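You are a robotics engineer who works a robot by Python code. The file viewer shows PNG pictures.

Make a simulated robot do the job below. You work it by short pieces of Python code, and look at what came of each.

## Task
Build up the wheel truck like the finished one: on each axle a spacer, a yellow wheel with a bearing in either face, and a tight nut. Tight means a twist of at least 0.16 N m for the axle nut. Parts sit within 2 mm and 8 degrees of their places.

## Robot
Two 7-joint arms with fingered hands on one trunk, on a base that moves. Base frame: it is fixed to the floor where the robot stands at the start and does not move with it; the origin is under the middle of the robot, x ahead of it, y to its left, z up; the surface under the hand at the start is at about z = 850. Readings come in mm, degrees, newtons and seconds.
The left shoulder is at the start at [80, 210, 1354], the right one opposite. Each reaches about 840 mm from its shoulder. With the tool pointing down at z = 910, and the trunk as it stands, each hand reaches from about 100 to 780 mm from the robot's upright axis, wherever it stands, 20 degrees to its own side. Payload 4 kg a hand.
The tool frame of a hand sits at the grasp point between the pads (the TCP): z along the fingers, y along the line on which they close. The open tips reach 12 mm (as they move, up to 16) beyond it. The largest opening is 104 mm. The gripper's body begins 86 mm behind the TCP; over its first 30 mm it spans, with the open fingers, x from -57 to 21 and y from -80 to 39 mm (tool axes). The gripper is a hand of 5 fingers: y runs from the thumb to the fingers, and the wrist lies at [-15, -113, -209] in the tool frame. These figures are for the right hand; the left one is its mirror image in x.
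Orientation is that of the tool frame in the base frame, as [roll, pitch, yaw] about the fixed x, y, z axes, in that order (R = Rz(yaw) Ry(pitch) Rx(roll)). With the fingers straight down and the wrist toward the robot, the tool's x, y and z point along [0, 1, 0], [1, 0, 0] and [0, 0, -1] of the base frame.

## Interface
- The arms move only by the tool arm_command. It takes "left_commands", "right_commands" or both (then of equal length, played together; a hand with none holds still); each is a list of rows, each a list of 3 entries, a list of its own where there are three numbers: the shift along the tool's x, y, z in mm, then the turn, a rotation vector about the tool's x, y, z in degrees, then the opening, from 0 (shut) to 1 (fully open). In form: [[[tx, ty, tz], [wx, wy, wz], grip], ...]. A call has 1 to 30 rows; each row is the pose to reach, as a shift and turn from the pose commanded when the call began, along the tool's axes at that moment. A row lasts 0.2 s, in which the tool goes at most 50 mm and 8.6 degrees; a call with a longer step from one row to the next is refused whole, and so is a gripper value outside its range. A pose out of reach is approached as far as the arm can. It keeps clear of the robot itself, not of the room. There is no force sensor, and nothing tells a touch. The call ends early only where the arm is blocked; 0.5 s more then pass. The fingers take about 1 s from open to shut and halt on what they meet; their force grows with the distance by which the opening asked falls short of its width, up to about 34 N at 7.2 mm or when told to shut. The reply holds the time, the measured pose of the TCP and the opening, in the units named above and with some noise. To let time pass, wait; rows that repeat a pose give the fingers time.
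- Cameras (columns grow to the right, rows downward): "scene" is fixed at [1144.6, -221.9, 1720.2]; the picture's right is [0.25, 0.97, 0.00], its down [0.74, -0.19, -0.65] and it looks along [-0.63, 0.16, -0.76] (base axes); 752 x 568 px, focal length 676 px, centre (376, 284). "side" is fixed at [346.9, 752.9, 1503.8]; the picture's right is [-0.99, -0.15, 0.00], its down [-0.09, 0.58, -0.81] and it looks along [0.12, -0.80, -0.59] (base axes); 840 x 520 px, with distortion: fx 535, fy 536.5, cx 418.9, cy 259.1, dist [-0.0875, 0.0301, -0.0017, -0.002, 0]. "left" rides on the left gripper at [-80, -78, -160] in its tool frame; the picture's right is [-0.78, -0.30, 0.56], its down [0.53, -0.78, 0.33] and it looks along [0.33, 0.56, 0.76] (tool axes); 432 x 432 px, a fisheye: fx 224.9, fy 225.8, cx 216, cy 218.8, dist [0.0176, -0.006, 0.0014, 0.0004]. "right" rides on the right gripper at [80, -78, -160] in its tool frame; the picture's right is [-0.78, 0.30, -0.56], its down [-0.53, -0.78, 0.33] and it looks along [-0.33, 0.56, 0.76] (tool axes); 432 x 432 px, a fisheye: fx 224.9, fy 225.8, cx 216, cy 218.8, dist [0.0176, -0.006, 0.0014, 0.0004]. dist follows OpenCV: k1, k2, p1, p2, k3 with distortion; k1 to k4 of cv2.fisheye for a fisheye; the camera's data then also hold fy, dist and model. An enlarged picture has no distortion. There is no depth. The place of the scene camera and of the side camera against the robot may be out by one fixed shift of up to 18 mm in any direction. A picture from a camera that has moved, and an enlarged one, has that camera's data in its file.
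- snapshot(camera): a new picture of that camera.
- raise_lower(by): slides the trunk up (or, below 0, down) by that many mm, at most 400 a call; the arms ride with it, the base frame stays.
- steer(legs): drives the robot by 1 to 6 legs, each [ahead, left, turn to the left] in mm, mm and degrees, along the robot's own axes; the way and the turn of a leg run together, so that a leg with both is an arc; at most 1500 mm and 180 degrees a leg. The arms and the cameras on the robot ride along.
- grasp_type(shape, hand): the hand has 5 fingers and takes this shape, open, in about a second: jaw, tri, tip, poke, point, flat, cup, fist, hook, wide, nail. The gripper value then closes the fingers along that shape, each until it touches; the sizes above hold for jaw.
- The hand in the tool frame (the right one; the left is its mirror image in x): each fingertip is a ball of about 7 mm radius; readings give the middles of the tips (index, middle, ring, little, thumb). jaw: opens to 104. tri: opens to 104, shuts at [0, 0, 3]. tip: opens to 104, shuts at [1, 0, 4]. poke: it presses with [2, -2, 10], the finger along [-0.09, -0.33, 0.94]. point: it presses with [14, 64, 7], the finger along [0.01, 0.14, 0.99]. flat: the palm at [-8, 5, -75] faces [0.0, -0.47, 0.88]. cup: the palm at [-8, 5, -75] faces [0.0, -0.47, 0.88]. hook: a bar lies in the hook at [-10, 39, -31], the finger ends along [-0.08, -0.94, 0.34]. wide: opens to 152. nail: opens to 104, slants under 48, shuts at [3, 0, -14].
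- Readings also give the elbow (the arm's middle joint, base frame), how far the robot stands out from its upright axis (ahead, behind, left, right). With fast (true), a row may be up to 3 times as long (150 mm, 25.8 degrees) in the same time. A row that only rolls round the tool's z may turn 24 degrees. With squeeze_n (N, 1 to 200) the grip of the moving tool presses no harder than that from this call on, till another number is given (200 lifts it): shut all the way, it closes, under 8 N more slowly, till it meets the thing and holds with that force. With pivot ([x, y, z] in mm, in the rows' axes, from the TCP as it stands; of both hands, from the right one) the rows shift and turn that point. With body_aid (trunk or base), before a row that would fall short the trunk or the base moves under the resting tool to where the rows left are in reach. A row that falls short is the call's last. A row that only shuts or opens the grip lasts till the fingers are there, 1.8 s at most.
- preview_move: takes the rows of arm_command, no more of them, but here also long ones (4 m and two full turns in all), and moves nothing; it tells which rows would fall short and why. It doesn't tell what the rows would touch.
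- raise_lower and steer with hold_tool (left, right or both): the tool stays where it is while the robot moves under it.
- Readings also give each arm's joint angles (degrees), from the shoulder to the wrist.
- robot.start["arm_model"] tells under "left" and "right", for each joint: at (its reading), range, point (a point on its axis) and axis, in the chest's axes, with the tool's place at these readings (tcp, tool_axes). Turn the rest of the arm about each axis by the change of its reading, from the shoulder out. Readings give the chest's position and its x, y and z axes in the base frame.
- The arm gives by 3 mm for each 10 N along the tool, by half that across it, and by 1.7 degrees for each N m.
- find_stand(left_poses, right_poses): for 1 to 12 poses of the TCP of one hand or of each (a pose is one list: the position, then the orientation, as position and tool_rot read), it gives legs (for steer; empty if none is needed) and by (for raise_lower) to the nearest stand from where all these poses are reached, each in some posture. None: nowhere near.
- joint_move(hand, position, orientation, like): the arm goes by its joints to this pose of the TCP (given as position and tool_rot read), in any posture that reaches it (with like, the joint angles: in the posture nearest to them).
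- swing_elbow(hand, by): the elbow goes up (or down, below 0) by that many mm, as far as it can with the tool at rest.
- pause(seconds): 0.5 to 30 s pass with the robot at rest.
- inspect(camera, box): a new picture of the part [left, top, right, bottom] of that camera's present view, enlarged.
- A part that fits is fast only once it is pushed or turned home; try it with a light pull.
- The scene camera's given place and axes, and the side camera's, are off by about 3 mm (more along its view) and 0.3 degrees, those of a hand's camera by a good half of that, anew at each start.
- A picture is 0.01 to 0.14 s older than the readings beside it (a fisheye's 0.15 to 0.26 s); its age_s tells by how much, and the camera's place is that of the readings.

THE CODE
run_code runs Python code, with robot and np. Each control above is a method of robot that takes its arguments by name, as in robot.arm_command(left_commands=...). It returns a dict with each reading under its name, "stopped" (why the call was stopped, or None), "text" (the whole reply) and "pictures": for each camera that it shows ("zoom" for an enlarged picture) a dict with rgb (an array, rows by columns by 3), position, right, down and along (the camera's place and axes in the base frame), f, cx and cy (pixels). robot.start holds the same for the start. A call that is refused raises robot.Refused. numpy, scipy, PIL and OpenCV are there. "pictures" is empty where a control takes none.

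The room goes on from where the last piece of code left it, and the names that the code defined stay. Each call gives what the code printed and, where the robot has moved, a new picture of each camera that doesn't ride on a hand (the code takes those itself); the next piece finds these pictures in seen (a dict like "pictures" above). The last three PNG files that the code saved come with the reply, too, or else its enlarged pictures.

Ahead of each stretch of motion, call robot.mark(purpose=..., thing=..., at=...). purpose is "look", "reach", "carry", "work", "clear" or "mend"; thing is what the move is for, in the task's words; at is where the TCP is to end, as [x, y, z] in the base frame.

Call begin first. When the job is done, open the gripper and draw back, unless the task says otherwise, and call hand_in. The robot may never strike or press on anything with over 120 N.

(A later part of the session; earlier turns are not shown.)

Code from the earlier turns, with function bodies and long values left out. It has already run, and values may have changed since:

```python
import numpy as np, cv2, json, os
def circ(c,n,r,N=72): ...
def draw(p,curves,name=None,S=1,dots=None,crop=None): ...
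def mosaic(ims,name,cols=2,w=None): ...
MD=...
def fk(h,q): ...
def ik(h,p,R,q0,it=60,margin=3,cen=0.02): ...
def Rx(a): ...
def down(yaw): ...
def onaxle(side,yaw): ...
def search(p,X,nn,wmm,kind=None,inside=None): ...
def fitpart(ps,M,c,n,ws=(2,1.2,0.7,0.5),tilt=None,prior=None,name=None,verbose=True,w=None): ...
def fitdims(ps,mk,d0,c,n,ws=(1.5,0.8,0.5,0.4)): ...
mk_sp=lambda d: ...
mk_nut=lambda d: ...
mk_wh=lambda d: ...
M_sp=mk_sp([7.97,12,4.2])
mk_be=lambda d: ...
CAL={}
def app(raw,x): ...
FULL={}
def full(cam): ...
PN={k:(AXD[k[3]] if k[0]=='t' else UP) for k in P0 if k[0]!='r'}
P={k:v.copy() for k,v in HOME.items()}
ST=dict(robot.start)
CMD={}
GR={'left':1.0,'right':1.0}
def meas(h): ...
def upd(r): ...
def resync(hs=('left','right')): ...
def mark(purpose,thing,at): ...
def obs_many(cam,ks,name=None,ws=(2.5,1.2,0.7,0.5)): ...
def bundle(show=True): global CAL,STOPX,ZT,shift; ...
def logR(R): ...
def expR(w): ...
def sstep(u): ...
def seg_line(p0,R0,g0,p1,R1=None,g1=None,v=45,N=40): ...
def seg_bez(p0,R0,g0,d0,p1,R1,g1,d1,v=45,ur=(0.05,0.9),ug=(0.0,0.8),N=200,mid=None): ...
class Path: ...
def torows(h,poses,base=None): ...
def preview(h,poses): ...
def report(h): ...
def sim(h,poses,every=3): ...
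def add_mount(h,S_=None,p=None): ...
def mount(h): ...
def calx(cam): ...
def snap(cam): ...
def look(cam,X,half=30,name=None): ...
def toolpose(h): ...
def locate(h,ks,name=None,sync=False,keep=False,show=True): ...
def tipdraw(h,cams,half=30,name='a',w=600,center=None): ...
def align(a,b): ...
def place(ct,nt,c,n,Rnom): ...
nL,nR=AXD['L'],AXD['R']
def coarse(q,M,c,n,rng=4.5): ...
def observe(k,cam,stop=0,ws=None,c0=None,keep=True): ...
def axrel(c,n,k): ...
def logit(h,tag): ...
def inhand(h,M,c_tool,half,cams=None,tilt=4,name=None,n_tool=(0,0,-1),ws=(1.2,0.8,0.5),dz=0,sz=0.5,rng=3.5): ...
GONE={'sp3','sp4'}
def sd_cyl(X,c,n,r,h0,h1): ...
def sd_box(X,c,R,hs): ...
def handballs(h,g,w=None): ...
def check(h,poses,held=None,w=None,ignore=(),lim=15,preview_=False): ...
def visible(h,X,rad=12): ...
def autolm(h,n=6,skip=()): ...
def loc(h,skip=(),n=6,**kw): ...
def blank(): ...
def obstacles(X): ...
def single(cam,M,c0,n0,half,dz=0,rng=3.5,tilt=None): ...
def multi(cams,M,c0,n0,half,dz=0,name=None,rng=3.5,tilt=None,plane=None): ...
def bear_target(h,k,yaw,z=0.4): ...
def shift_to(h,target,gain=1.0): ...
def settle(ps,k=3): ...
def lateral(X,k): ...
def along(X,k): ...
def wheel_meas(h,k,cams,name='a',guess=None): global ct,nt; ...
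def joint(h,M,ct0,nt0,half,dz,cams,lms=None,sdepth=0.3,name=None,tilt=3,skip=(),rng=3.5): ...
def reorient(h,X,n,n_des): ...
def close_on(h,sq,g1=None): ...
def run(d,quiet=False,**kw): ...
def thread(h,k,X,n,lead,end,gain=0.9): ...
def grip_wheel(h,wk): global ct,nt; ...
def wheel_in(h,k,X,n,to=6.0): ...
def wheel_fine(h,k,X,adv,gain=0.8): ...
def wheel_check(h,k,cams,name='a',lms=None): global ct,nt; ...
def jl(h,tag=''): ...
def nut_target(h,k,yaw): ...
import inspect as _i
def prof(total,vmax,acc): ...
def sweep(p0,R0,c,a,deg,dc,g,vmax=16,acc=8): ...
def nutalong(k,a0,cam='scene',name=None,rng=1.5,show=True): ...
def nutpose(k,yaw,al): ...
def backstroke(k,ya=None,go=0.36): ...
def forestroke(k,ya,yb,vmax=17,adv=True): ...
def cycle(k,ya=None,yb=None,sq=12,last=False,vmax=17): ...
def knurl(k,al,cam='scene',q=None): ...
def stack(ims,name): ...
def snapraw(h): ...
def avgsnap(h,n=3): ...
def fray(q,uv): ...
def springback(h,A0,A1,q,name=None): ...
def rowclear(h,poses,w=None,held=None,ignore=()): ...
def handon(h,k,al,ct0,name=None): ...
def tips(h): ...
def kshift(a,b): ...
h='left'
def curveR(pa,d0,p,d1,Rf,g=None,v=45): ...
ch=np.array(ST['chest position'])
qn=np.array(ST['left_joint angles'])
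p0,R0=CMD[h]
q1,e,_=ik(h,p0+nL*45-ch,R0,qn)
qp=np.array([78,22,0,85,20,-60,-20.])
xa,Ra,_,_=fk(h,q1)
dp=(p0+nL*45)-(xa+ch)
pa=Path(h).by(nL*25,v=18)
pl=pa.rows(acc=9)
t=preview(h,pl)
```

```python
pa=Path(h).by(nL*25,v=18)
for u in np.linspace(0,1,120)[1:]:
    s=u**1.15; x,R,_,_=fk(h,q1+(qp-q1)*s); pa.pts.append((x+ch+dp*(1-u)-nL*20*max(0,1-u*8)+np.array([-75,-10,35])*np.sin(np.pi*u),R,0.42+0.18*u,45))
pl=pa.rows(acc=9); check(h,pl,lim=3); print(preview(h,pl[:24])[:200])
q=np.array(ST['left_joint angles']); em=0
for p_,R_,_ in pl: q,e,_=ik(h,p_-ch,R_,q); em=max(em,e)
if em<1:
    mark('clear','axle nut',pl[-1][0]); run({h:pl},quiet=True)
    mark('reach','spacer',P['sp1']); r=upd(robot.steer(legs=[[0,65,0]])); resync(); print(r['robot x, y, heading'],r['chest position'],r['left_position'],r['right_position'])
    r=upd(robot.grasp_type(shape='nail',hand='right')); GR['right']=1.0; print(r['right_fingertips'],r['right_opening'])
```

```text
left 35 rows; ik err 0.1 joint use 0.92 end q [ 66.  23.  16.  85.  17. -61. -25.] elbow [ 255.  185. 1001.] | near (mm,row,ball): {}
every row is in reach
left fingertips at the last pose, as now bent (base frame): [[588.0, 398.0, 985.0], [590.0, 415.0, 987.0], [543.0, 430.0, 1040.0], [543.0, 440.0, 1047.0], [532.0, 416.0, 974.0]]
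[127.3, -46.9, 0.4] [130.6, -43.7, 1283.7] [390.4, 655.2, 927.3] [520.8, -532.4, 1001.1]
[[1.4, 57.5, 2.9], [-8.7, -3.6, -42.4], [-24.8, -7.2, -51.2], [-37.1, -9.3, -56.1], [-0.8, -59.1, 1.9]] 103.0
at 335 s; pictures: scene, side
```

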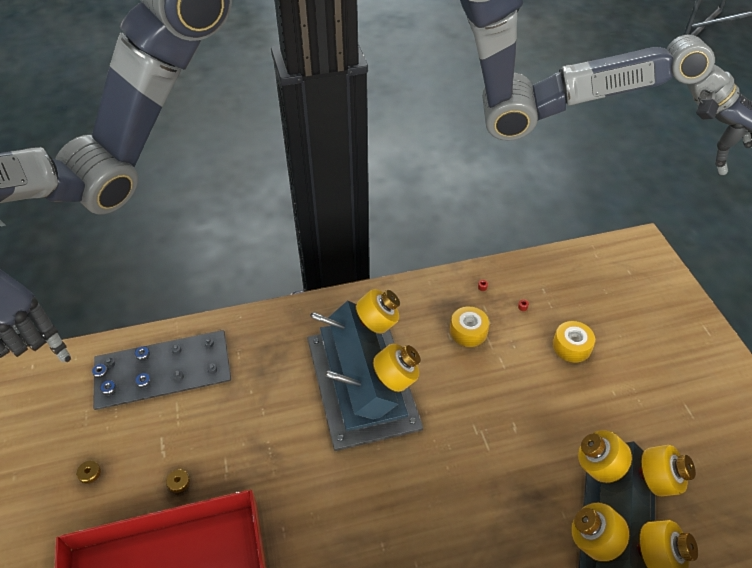

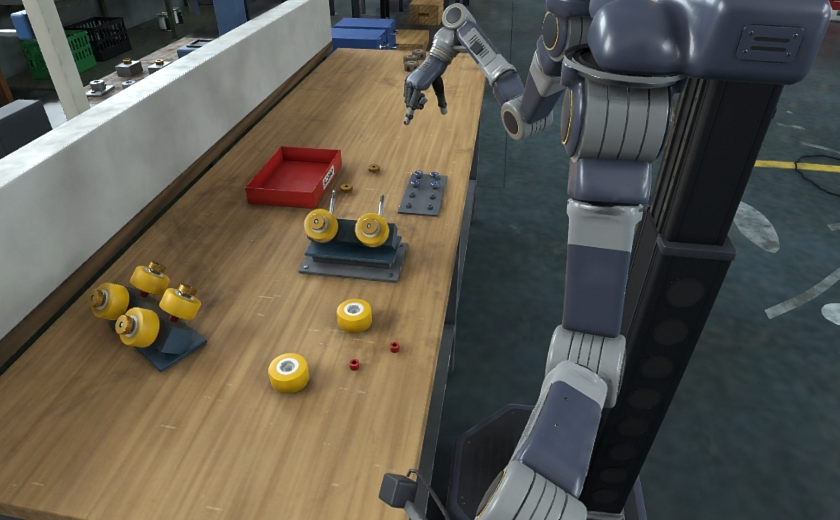

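```python
h='right'
loc(h,name='a',keep=True)
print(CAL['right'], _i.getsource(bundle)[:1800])
NT=np.array([2.8,0,-14.5])
def nail_target(k,yaw,zn):
    R=down(yaw); p=P[k]-R@NT; p[2]=zn-6.5; return p,R
pt,Rt=nail_target('sp1',45,ZT+0.7); ph=pt+[0,0,22]
pl=Path(h).curve([0,150,130],ph+[0,0,30],Rt,[0,-20,230],g=0.27,v=45,ug=(0.3,0.9)).line(ph,v=15).rows(acc=9)
check(h,pl,lim=50); rowclear(h,pl); print(preview(h,pl)[:300])
```

```text
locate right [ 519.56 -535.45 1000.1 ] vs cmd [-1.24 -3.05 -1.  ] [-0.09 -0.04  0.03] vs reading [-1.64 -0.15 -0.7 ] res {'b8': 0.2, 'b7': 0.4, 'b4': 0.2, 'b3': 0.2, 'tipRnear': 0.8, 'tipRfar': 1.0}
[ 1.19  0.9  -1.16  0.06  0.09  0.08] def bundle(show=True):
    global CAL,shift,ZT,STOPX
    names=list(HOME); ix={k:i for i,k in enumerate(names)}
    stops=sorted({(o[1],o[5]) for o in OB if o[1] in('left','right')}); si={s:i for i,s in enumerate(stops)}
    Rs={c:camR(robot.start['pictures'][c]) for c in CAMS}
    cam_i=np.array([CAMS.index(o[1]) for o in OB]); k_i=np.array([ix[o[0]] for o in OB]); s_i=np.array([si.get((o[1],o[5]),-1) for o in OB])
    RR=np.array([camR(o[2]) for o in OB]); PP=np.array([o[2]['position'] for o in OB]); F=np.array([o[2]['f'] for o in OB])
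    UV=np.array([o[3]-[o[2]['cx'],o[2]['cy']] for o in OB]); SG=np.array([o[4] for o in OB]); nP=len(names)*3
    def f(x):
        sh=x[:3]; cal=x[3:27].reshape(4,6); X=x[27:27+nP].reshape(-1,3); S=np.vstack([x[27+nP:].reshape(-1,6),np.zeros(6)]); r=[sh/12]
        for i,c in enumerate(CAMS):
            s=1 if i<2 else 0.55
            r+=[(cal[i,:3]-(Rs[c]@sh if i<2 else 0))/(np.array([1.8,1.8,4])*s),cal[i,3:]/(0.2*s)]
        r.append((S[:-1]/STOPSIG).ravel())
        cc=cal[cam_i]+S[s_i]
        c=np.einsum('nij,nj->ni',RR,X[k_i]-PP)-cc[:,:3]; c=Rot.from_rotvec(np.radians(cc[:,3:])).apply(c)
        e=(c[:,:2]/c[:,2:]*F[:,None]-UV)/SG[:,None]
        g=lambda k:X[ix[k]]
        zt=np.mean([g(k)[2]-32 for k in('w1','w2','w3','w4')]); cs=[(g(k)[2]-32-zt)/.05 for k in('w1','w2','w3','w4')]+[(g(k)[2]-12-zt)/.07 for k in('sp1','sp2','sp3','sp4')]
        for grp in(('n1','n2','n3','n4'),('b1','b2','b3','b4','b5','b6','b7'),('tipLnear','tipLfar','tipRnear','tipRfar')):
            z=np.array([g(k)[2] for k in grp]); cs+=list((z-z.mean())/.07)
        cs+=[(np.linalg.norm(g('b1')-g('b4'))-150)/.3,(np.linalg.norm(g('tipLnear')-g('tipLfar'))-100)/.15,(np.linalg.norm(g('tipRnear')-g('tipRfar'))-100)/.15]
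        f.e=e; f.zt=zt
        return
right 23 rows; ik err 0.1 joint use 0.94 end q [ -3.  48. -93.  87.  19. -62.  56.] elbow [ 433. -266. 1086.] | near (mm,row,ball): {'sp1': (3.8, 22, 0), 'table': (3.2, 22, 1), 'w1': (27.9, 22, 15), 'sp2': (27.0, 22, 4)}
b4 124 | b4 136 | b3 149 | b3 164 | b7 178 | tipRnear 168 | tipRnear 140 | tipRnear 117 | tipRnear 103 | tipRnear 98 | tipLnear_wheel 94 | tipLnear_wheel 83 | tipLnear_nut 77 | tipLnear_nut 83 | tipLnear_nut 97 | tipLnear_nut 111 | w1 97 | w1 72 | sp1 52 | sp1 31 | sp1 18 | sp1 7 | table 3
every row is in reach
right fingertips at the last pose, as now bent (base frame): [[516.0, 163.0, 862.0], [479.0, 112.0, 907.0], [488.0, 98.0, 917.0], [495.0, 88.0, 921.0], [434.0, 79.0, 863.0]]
at 335 s; pictures: scene, side, a.png
```

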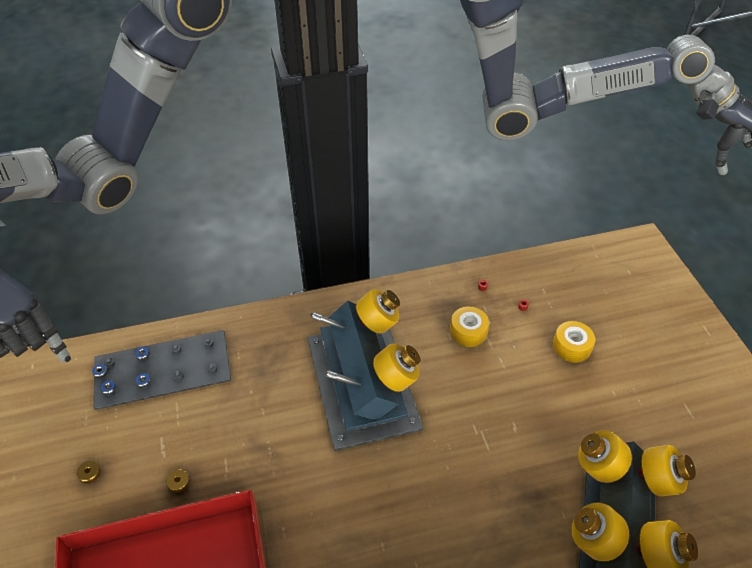

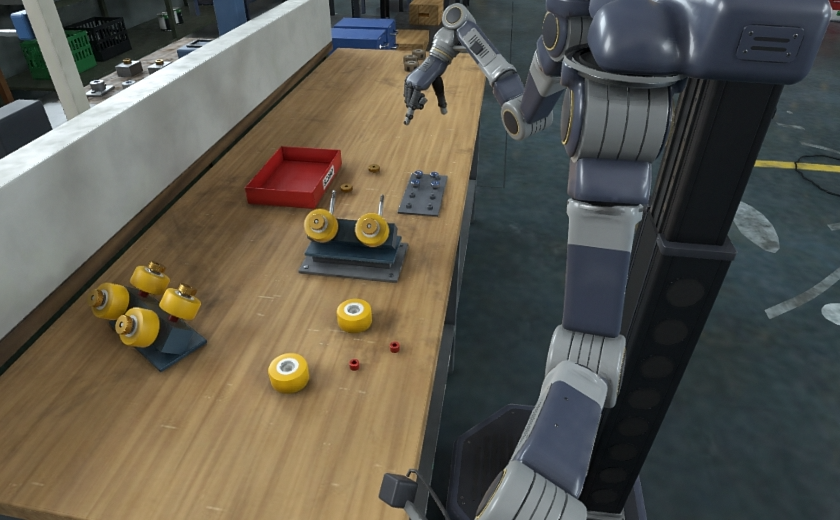

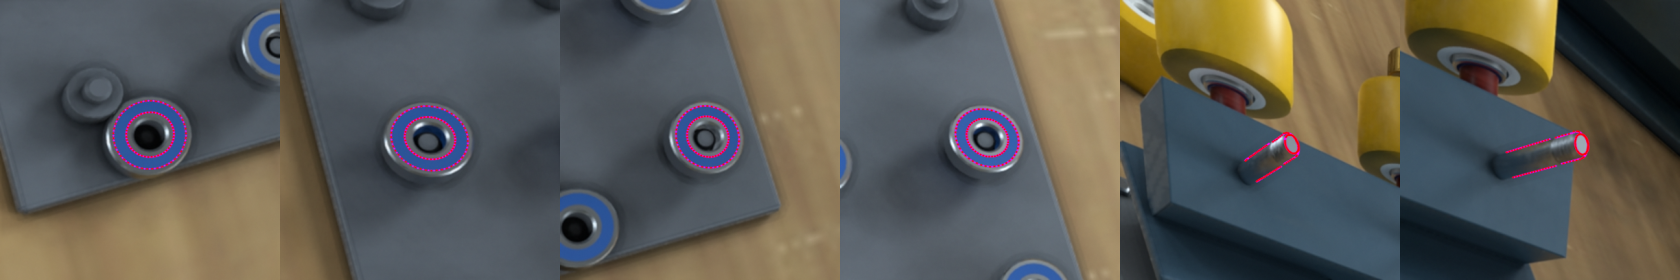

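```python
loc(h,sync=True,show=False)
ph=pt+[0,0,16]
pl=Path(h).curve([0,150,110],ph+[0,0,30],Rt,[0,-20,220],g=0.27,v=45,ug=(0.3,0.9)).line(ph,v=15).rows(acc=9)
rowclear(h,pl)
mark('reach','spacer',pt)
run({h:settle(pl)},quiet=True)
loc(h,name='a',keep=True); print(ST['right_fingertips'],ST['right_opening'])
def tipdraw2(h,cams,half=30,name='b',w=600,center=None,ids=(0,4)):
    p,R=toolpose(h); T=[p+R@np.array(ST[h+'_fingertips'][i]) for i in ids]; ims=[]
    for c in cams:
        q=look(c,np.mean(T,0) if center is None else center,half)
        if q is None: continue
        ims.append(draw(q,[circ(t,t-q['position'],7,36) for t in T]))
    mosaic(ims,name,cols=len(ims),w=w)
tipdraw2(h,['right','scene','side'],half=36,center=P['sp1']+[0,0,6])
```

```text
b4 123 | b4 132 | b3 144 | b3 157 | b7 168 | tipRnear 163 | tipRnear 132 | tipRnear 107 | tipRnear 90 | tipRnear 84 | tipLnear_wheel 81 | tipLnear_wheel 69 | tipLnear_nut 63 | tipLnear_nut 71 | tipLnear_nut 88 | tipLnear_nut 106 | w1 88 | w1 66 | sp1 45 | sp1 25 | sp1 12 | sp1 4 | table -3
locate right [475.62 125.64 859.05] vs cmd [-0.25  2.01 -1.13] [ 0.06  0.09 -0.1 ] vs reading [ 0.12  0.44 -1.45] res {'sp1': 0.3, 'w3': 0.2}
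[[2.6, 20.0, -13.2], [-8.7, -4.2, -47.1], [-24.8, -6.4, -55.2], [-37.6, -7.9, -61.9], [1.6, -21.8, -15.0]] 28.0
at 341 s; pictures: scene, side, a.png, b.png
```

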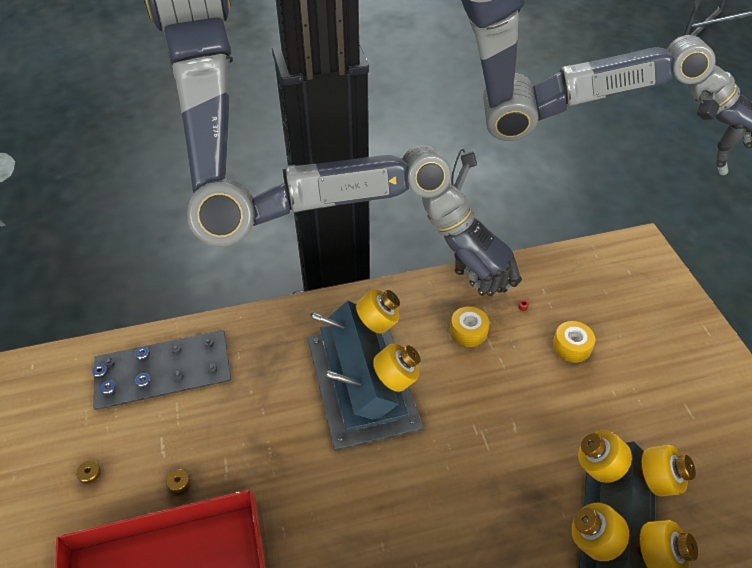

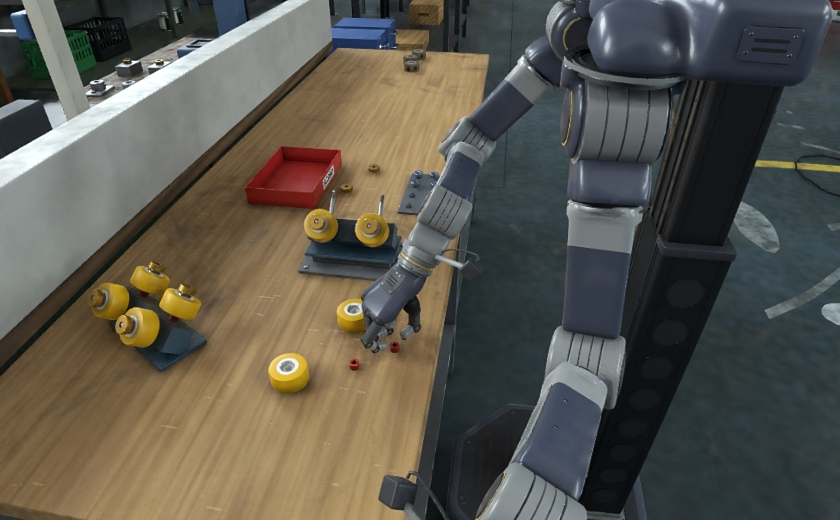

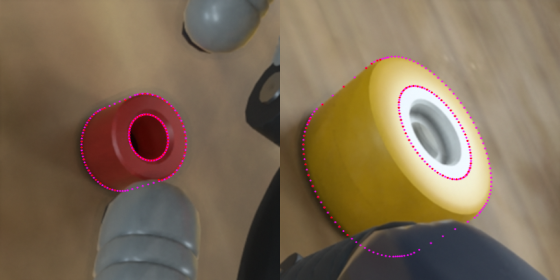

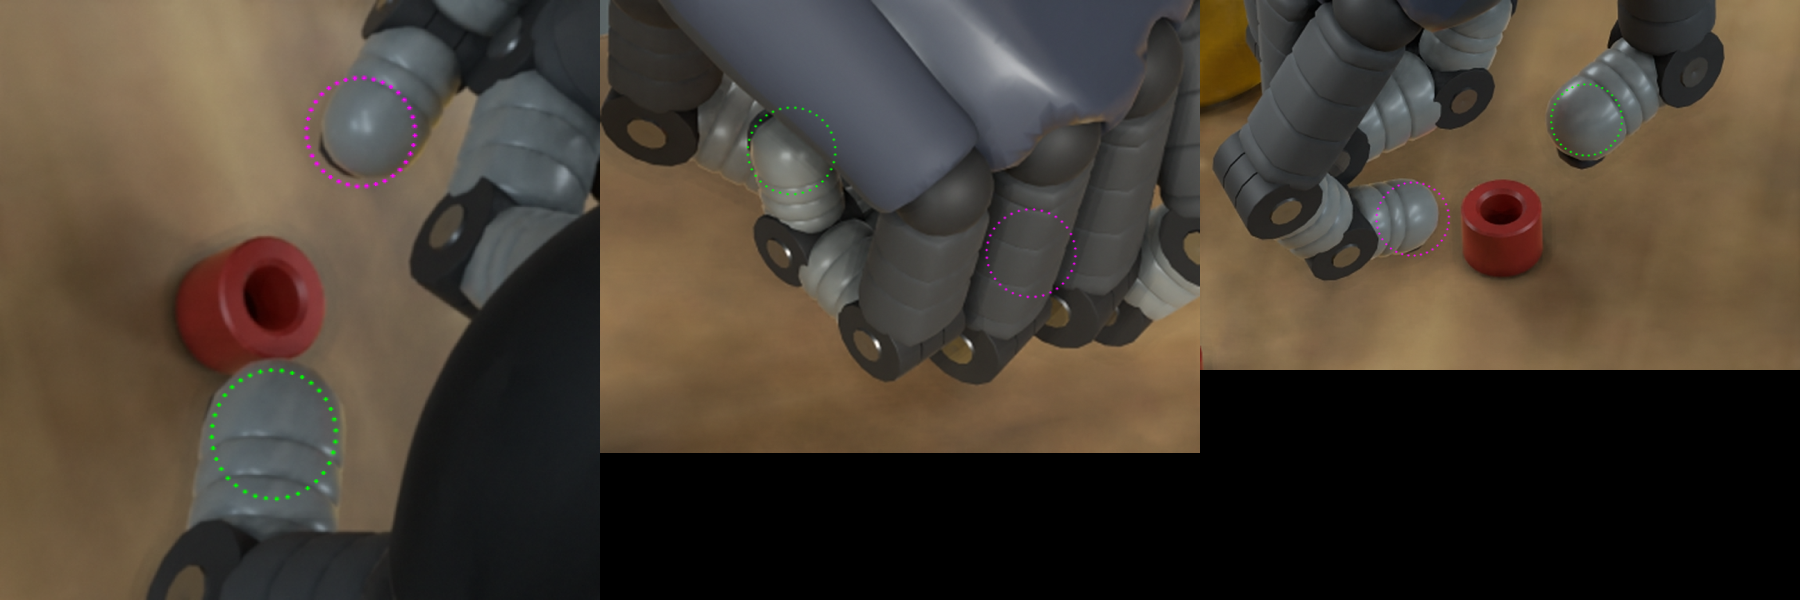

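```python
p1=shift_to(h,pt+[0,0,-0.2])
run({h:settle(Path(h).line(p1,v=6).rows(acc=4),2)+[(p1,Rt,0.0),(p1,Rt,0.0)]},squeeze_n=5,quiet=True)
print(ST['right_opening'],ST['right_fingertips'])
GONE.add('sp1')
X,n,ct,nt=joint(h,M_sp,np.array([2.8,0,-18.0]),np.array([0,0,-1.]),20,5,['side'],name='a',sdepth=2); print(X-P['sp1'])
tipdraw2(h,['right','side'],half=30)
```

```text
11.1 [[3.8, 11.6, -13.9], [-8.2, -3.7, -50.7], [-24.8, -7.7, -59.1], [-36.2, -8.5, -65.1], [2.6, -13.5, -16.8]]
joint [471.57 125.72 863.  ] sig [0.09 0.23 0.26] in tool [  6.61  -1.65 -19.52] [ 0.  0. -1.] tool-cmd [ 1.23  0.59 -1.66] 
   lm {'w3': 0.3} part [ 0.3  0.  -1.8  0.3  0.4]
[-2.32  0.1   1.02]
at 343 s; pictures: scene, side, a.png, b.png
```

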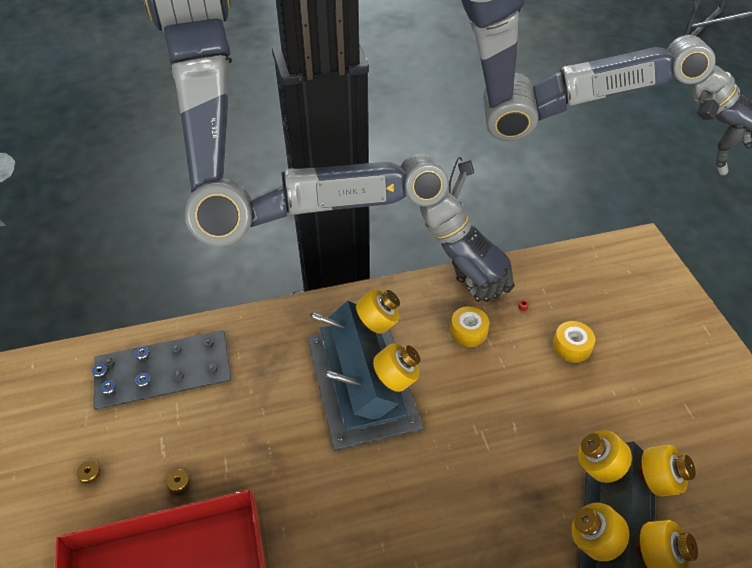

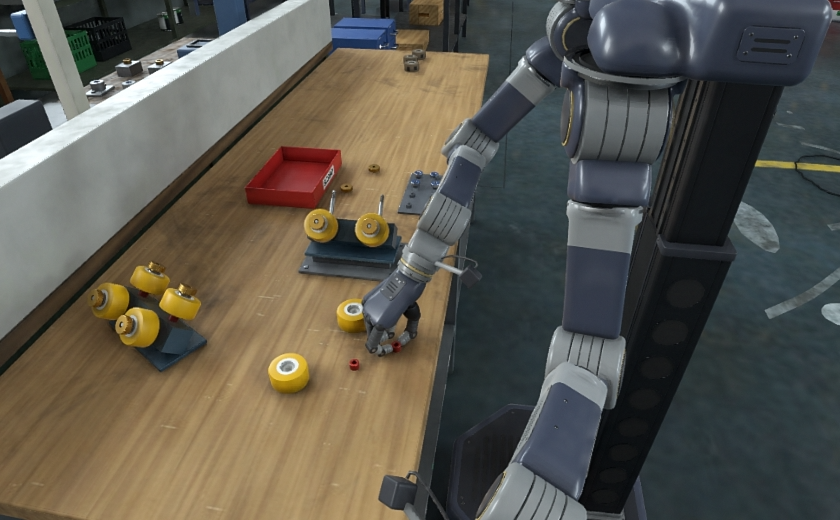

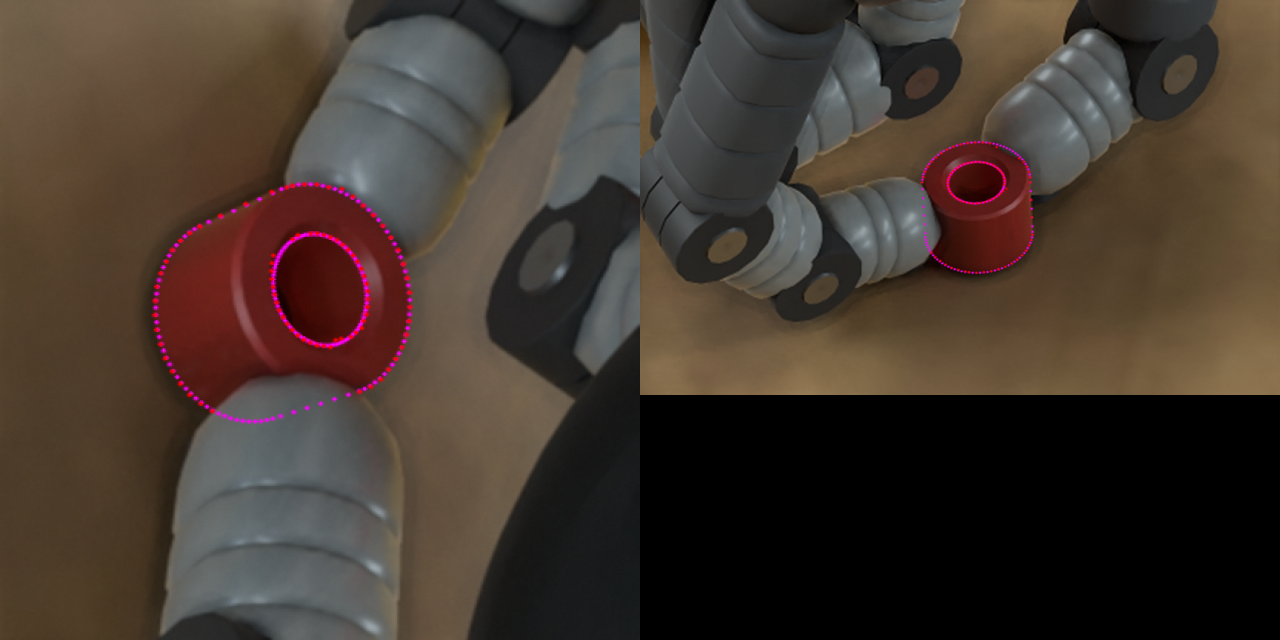

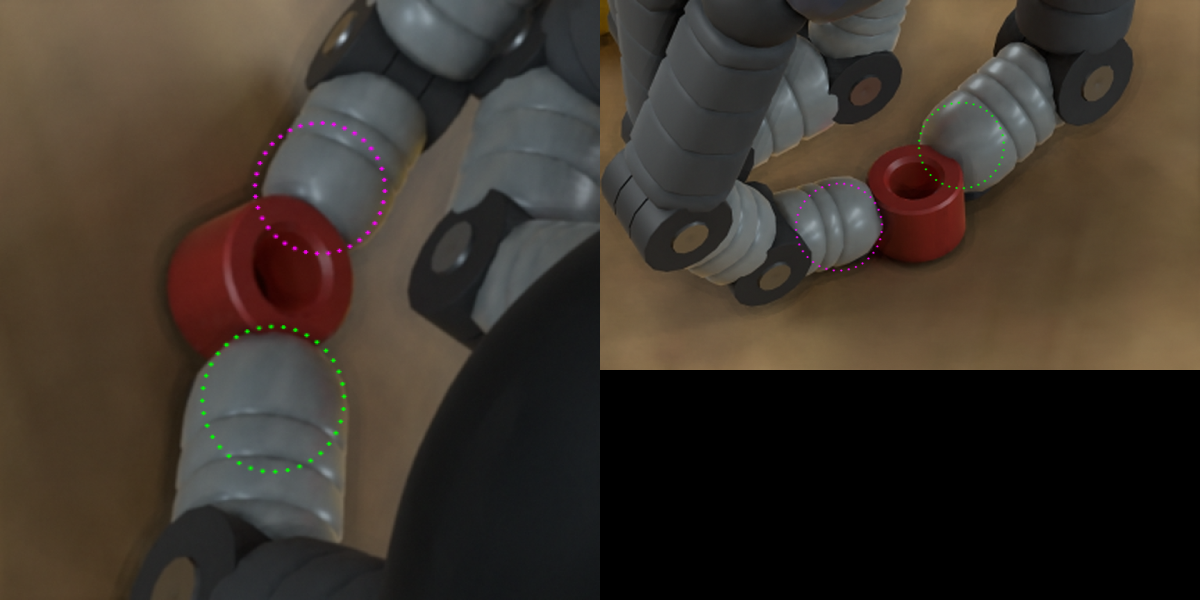

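```python
FULL.clear()
X,n,ct,nt=joint(h,M_sp,ct,np.array([0,0,-1.]),20,5,['side'],name='a',sdepth=3); print(X-P['sp1'])
r=robot.snapshot(camera='right'); print({kk:v for kk,v in r.items() if kk in('clock','right_fingertips','right_opening','right_position')})
```

```text
joint [471.56 125.76 863.06] sig [0.09 0.21 0.25] in tool [  6.68  -1.63 -19.52] [ 0.02  0.   -1.  ] tool-cmd [ 1.25  0.57 -1.59] 
   lm {'w3': 0.1} part [ 0.2  0.  -0.   0.2  0.2]
[-2.34  0.14  1.08]
{}
at 343 s; pictures: a.png
```

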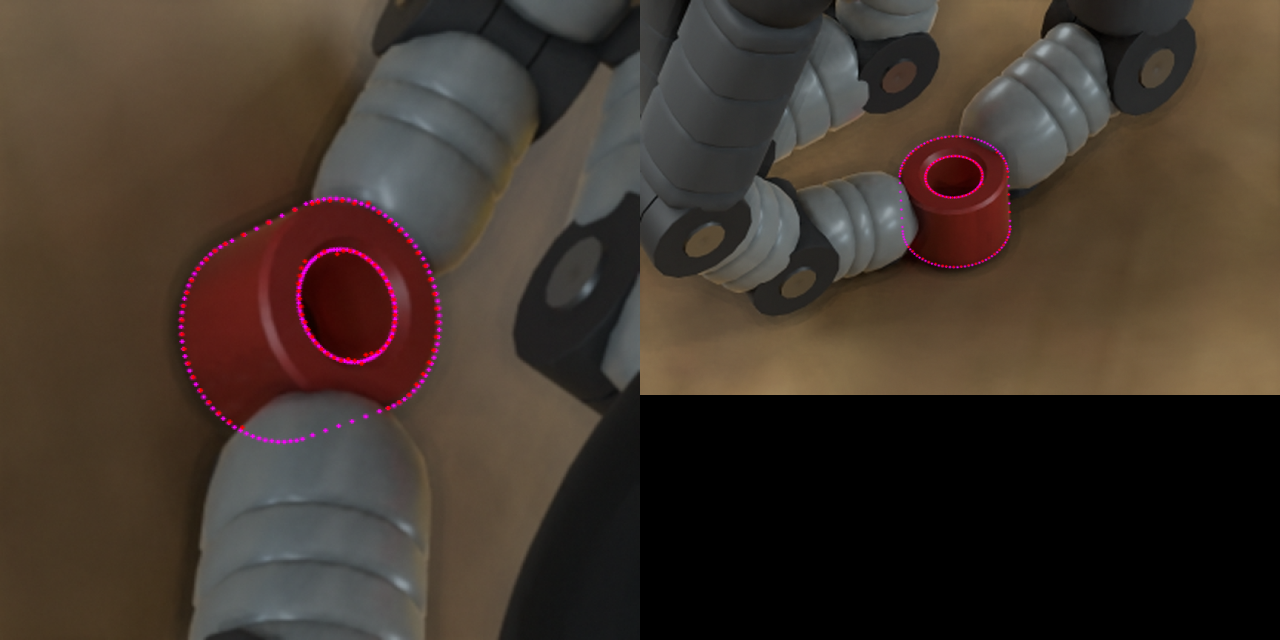

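```python
p0,R1=CMD[h]; p1=p0+R1@np.array([2.7,-0.6,-0.3])
mark('reach','spacer',p1)
run({h:[(p0,R1,0.24)]+[(p0+(p1-p0)*u,R1,0.24) for u in(0.3,0.6,0.85,1,1,1)]},quiet=True)
X,n,ct,nt=joint(h,M_sp,np.array([3.6,-1,-18.3]),np.array([0,0,-1.]),20,5,['side'],name='a',sdepth=3); print(X-P['sp1'],ST['right_fingertips'])
```

```text
joint [471.72 125.51 862.15] sig [0.09 0.22 0.25] in tool [  4.79  -0.34 -18.77] [ 0.01 -0.   -1.  ] tool-cmd [ 1.52 -0.72 -2.04] 
   lm {'w3': 0.1} part [ 0.1  0.  -0.2  0.1  0.1]
[-2.17 -0.1   0.17] [[2.1, 19.9, -12.9], [-8.5, -3.8, -48.4], [-25.2, -7.2, -56.3], [-36.5, -7.8, -61.6], [1.2, -20.8, -14.8]]
at 346 s; pictures: scene, side, a.png
```

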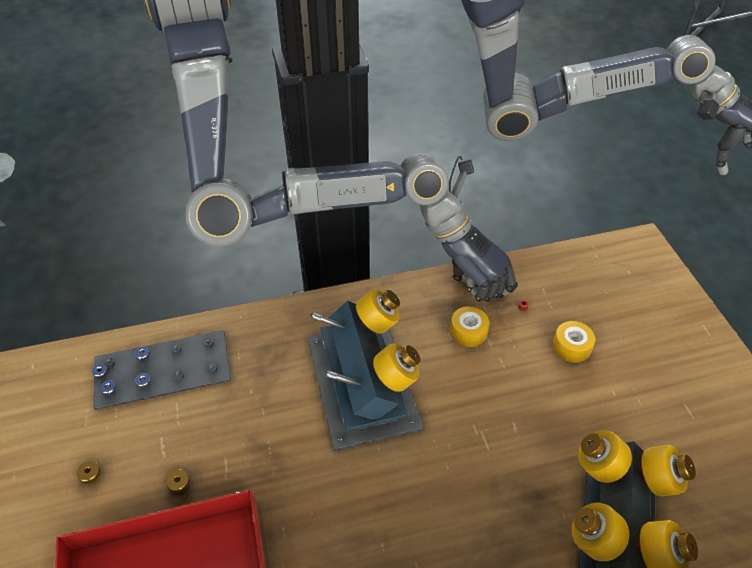

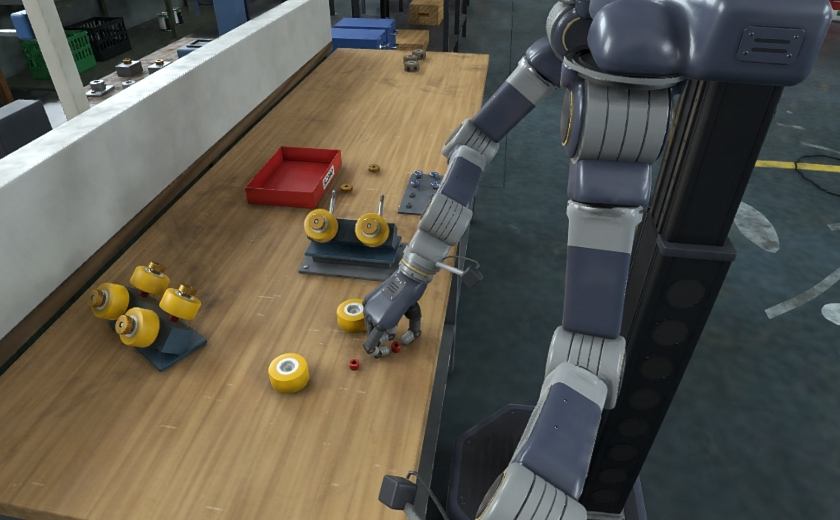

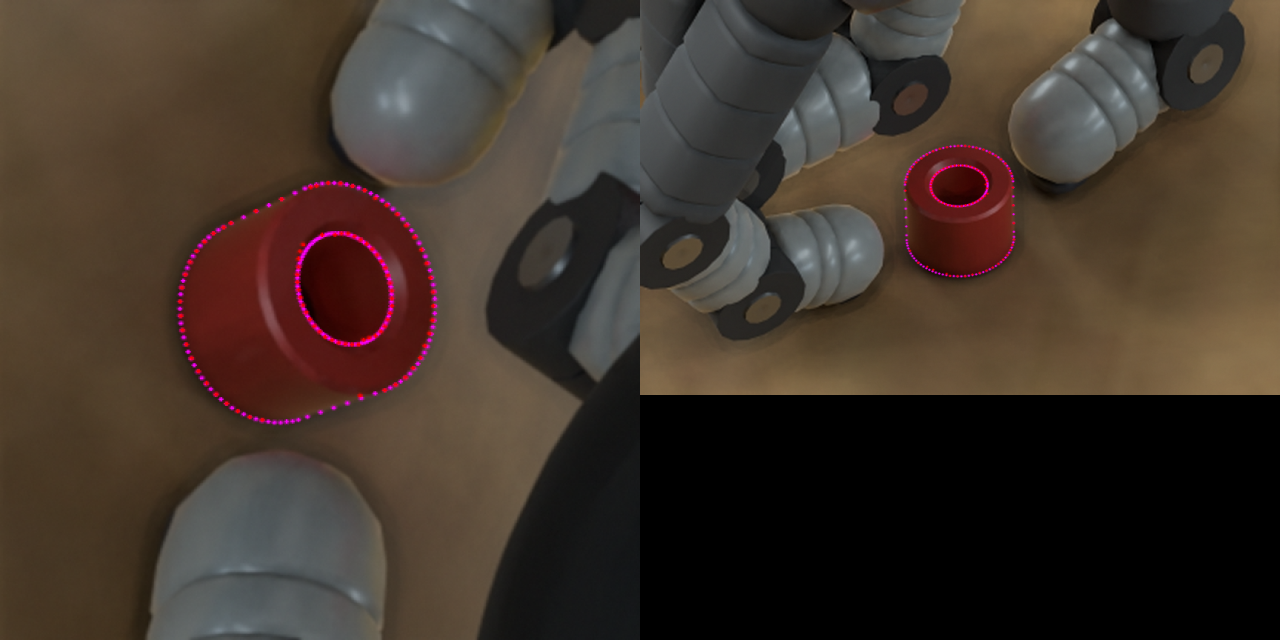

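```python
p0,R1=CMD[h]; p1=p0+R1@np.array([2.2,0.2,-0.2])
run({h:[(p0+(p1-p0)*u,R1,0.24) for u in(0.35,0.7,1,1,1)]+[(p1,R1,0.0),(p1,R1,0.0)]},quiet=True,squeeze_n=5)
X,n,ct,nt=joint(h,M_sp,np.array([3.0,-1,-19.3]),np.array([0,0,-1.]),20,5,['side'],name='a',sdepth=3); print(X-P['sp1'],ST['right_fingertips'],ST['right_opening'])
k='tipRnear'
for yaw in(-45,-30):
    pp,Rp=place(ct,nt,P[k]+nR*17,nR,onaxle('R',yaw))
    pl=Path(h).by([0,0,24],v=10).curve([0,0,230],pp+nR*12,Rp,nR*110,v=45,ur=(0.15,0.92)).line(pp,v=8).rows(acc=8)
    check(h,pl,held=(ct,nt,8,12),w=12,ignore=('table',k),lim=40); print(preview(h,pl)[:300].split('\n')[0])
rowclear(h,pl,w=12,held=(ct,nt,8,12))
```

```text
joint [471.39 124.79 862.58] sig [0.09 0.21 0.25] in tool [  1.9   -1.25 -18.47] [-0.02  0.04 -1.  ] tool-cmd [ 1.19 -0.46 -1.51] 
   lm {'w3': 0.0} part [0.1 0.  0.3 0.1 0.1]
[-2.51 -0.83  0.6 ] [[3.7, 12.4, -12.8], [-8.7, -3.1, -53.8], [-24.4, -5.9, -60.5], [-36.6, -6.7, -67.1], [3.1, -14.9, -15.2]] 10.3
right 23 rows; ik err 0.1 joint use 0.82 end q [ 72.  40. -92. 118.  37. -81.  93.] elbow [ 249. -444. 1053.] | near (mm,row,ball): {'w1': (18.0, 0, 15), 'sp2': (27.4, 0, 6)}
every row is in reach
right 22 rows; ik err 0.1 joint use 0.79 end q [ 80.   5. -76. 119.  24. -85.  46.] elbow [ 192. -278.  984.] | near (mm,row,ball): {'w1': (17.9, 0, 15), 'sp2': (27.4, 0, 6)}
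every row is in reach
table -9 | table 1 | table 12 | table 28 | table 52 | w1 65 | w1 87 | tipLnear_nut 97 | tipLnear_nut 79 | tipLnear_nut 60 | tipLnear_nut 46 | tipLnear_nut 44 | tipLnear_wheel 43 | tipLnear_wheel 51 | tipRnear 42 | tipRnear 31 | tipRnear 27 | tipRnear 24 | tipRnear 16 | tipRnear 3 | tipRnear -2 | tipRnear -2
at 348 s; pictures: scene, side, a.png
```

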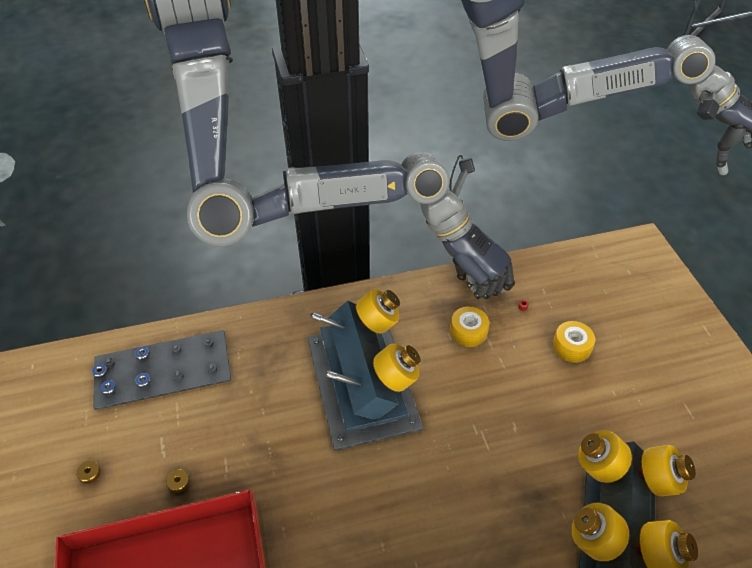

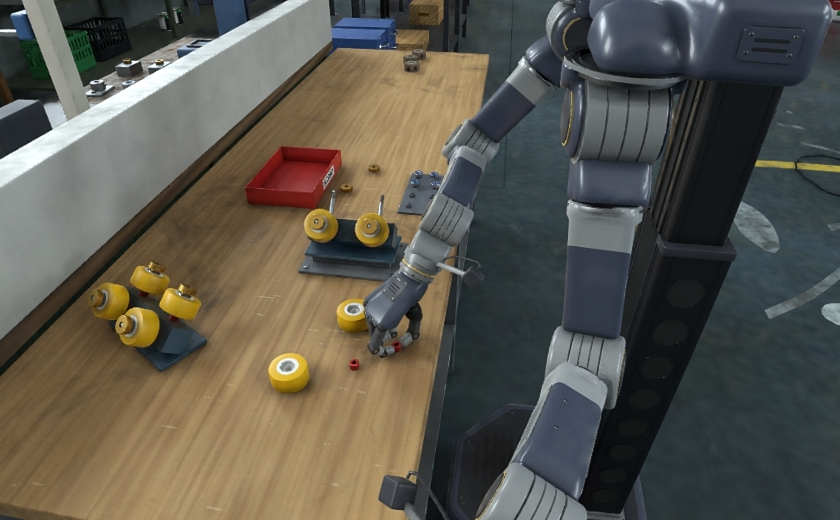

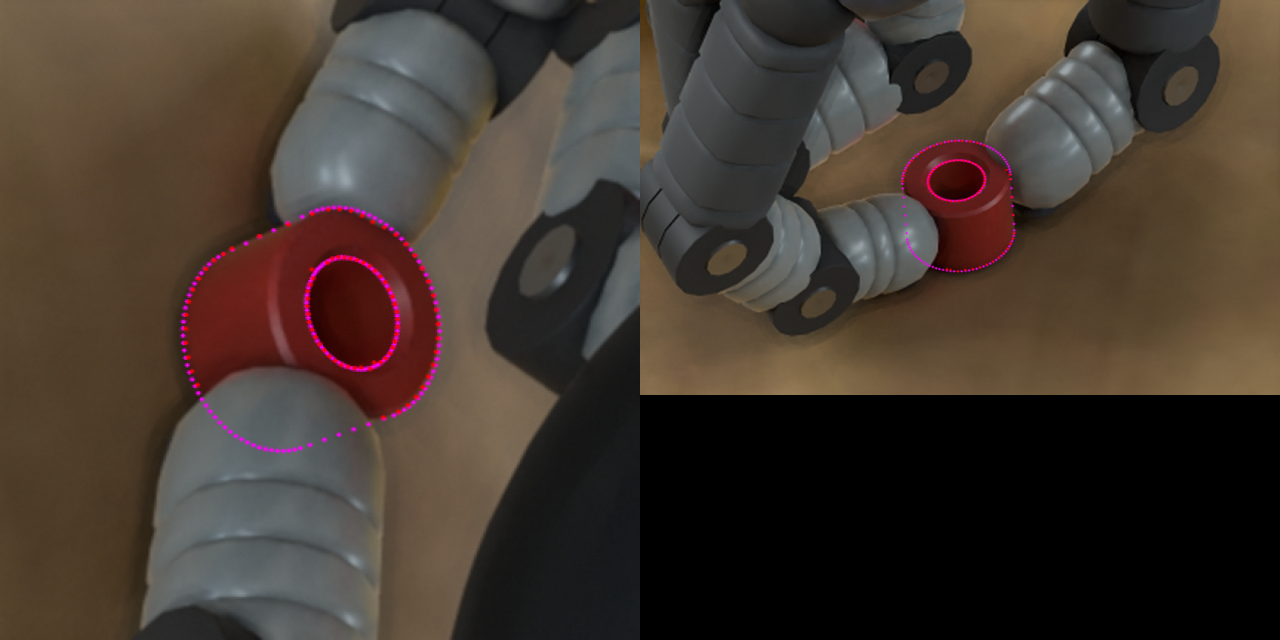

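```python
pp,Rp=place(ct,nt,P[k]+nR*18,nR,onaxle('R',-40))
pl=Path(h).by([0,0,24],v=10).curve([0,0,235],pp+nR*12,Rp,nR*115,v=45,ur=(0.15,0.92)).line(pp,v=8).rows(acc=8)
mark('carry','spacer',pp)
run({h:settle(pl)},quiet=True)
print(ST['right_opening'],ST['right_joint angles'],autolm(h,6))
X,n,ct,nt=joint(h,M_sp,ct,nt,20,5,['scene','side'],name='a',sdepth=1.5,skip=(k,),rng=4.5); axrel(X,n,k)
mosaic(joint.ims,'b',cols=max(1,len(joint.ims)),w=280)
```

```text
9.9 [56.4, 7.7, -56.0, 118.9, 20.1, -92.5, 58.9] ['tipRnear', 'tipRfar', 'w1', 'b4', 'sp2', 'n3']
joint [ 554.96 -186.87  985.25] sig [0.06 0.06 0.08] in tool [  1.09  -0.4  -17.52] [-0.05  0.05 -1.  ] tool-cmd [ 1.31 -1.32  1.34] 
   lm {'tipRfar': 0.5, 'w1': 0.5, 'b4': 0.3, 'sp2': 0.6, 'n3': 0.3, 'n4': 0.7} part [ 0.3  0.4  1.   0.5  0.5 -0.2 -0.5]
rel to tipRnear along 18.98 x 1.48 cross -1.12 tilt x -0.7 cross -1.7
at 354 s; pictures: scene, side, a.png, b.png
```

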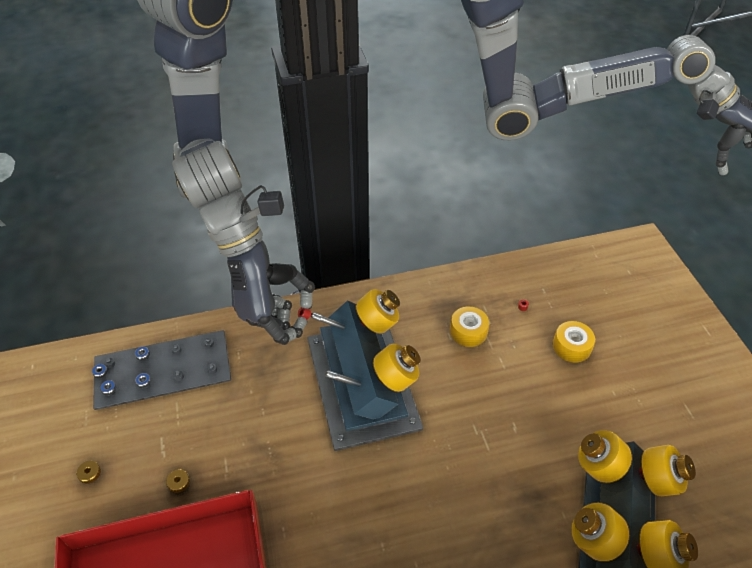

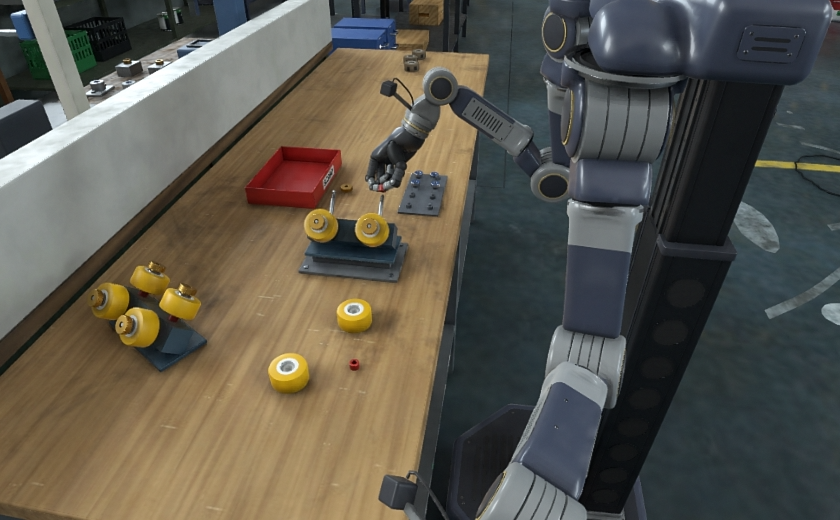

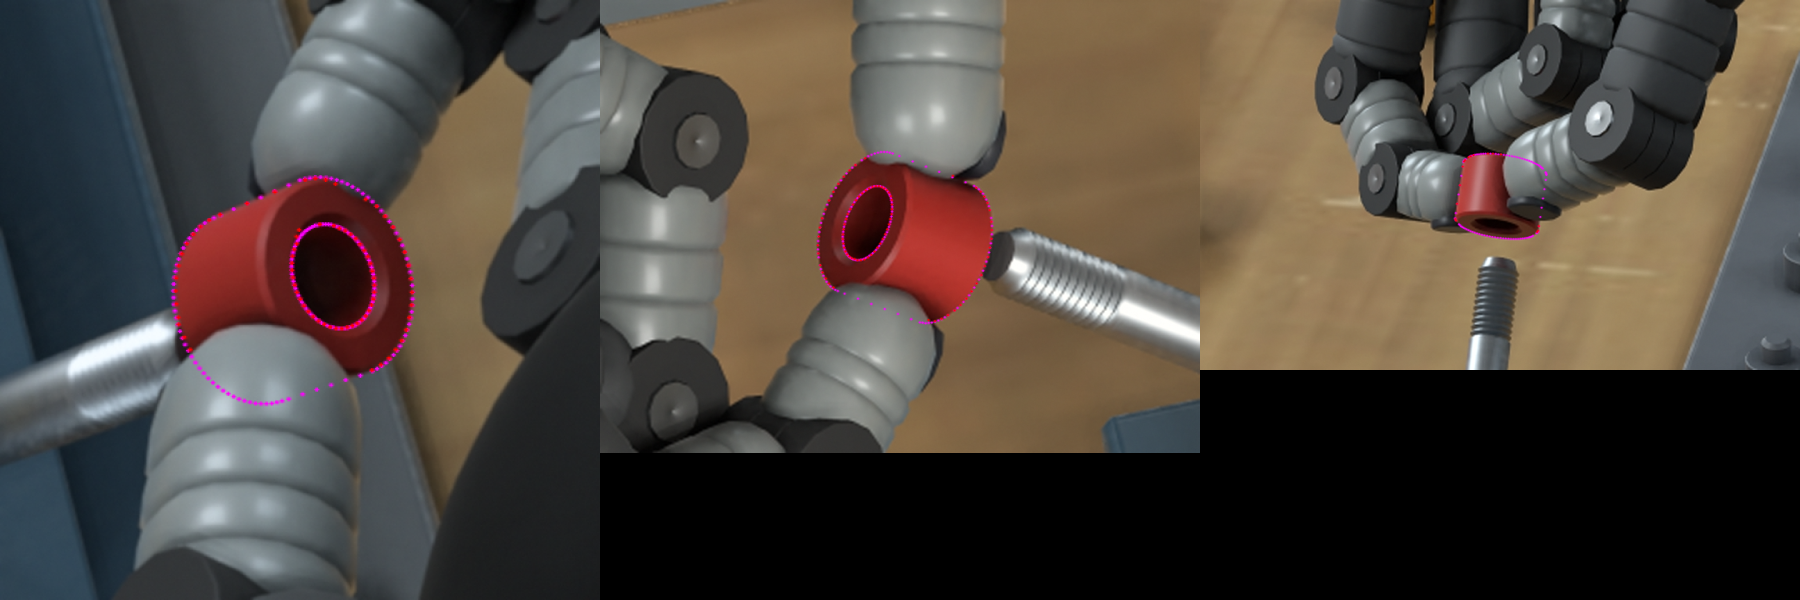

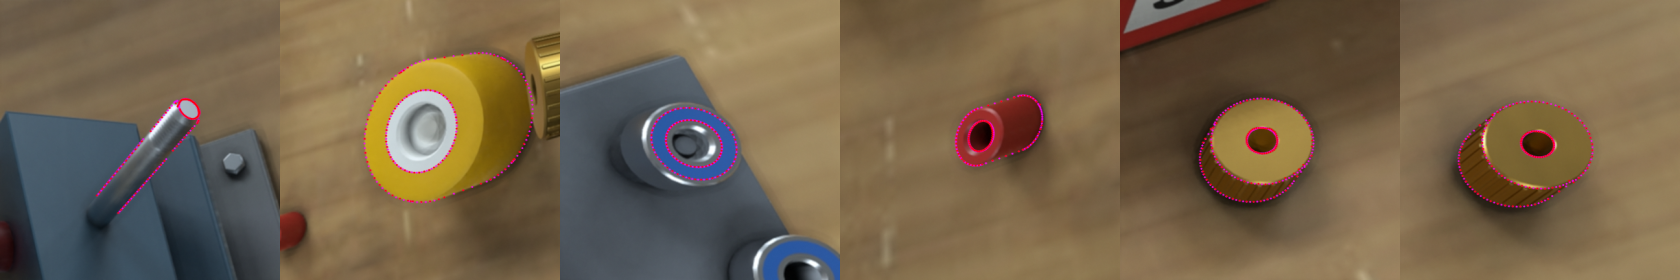

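```python
loc(h,keep=True,skip=(k,),show=False)
def thread2(h,k,X,n,lead,end,gain=0.9,v2=3.0):
    a=PN[k]; p0,R1=reorient(h,X,n,a); p1=p0-lateral(X,k)*gain; d=along(X,k); s1=max(0.5,d-lead-1.8)
    run({h:settle(Path(h).line(p1-a*s1,R1,v=1.8).by(-a*7,v=v2).by(-a*(d-s1-7-end),v=8).rows(acc=4),2)},quiet=True)
mark('carry','spacer',CMD[h][0]-nR*28)
thread2(h,k,X,n,12,-9)
X,n,ct,nt=joint(h,M_sp,ct,nt,20,5,['scene','side'],name='a',sdepth=1.5,skip=(k,),rng=4.5); axrel(X,n,k)
```

```text
joint [ 553.21 -164.92  965.1 ] sig [0.06 0.07 0.11] in tool [  1.21  -0.52 -17.16] [-0.05  0.01 -1.  ] tool-cmd [ 0.95 -0.18  0.47] 
   lm {'tipRfar': 0.7, 'w1': 0.5, 'b3': 0.7, 'n3': 0.3} part [-0.1  1.   0.1  0.   1.6 -0.3 -1. ]
rel to tipRnear along -10.80 x -0.27 cross 0.15 tilt x -2.0 cross 1.4
at 356 s; pictures: scene, side, a.png
```

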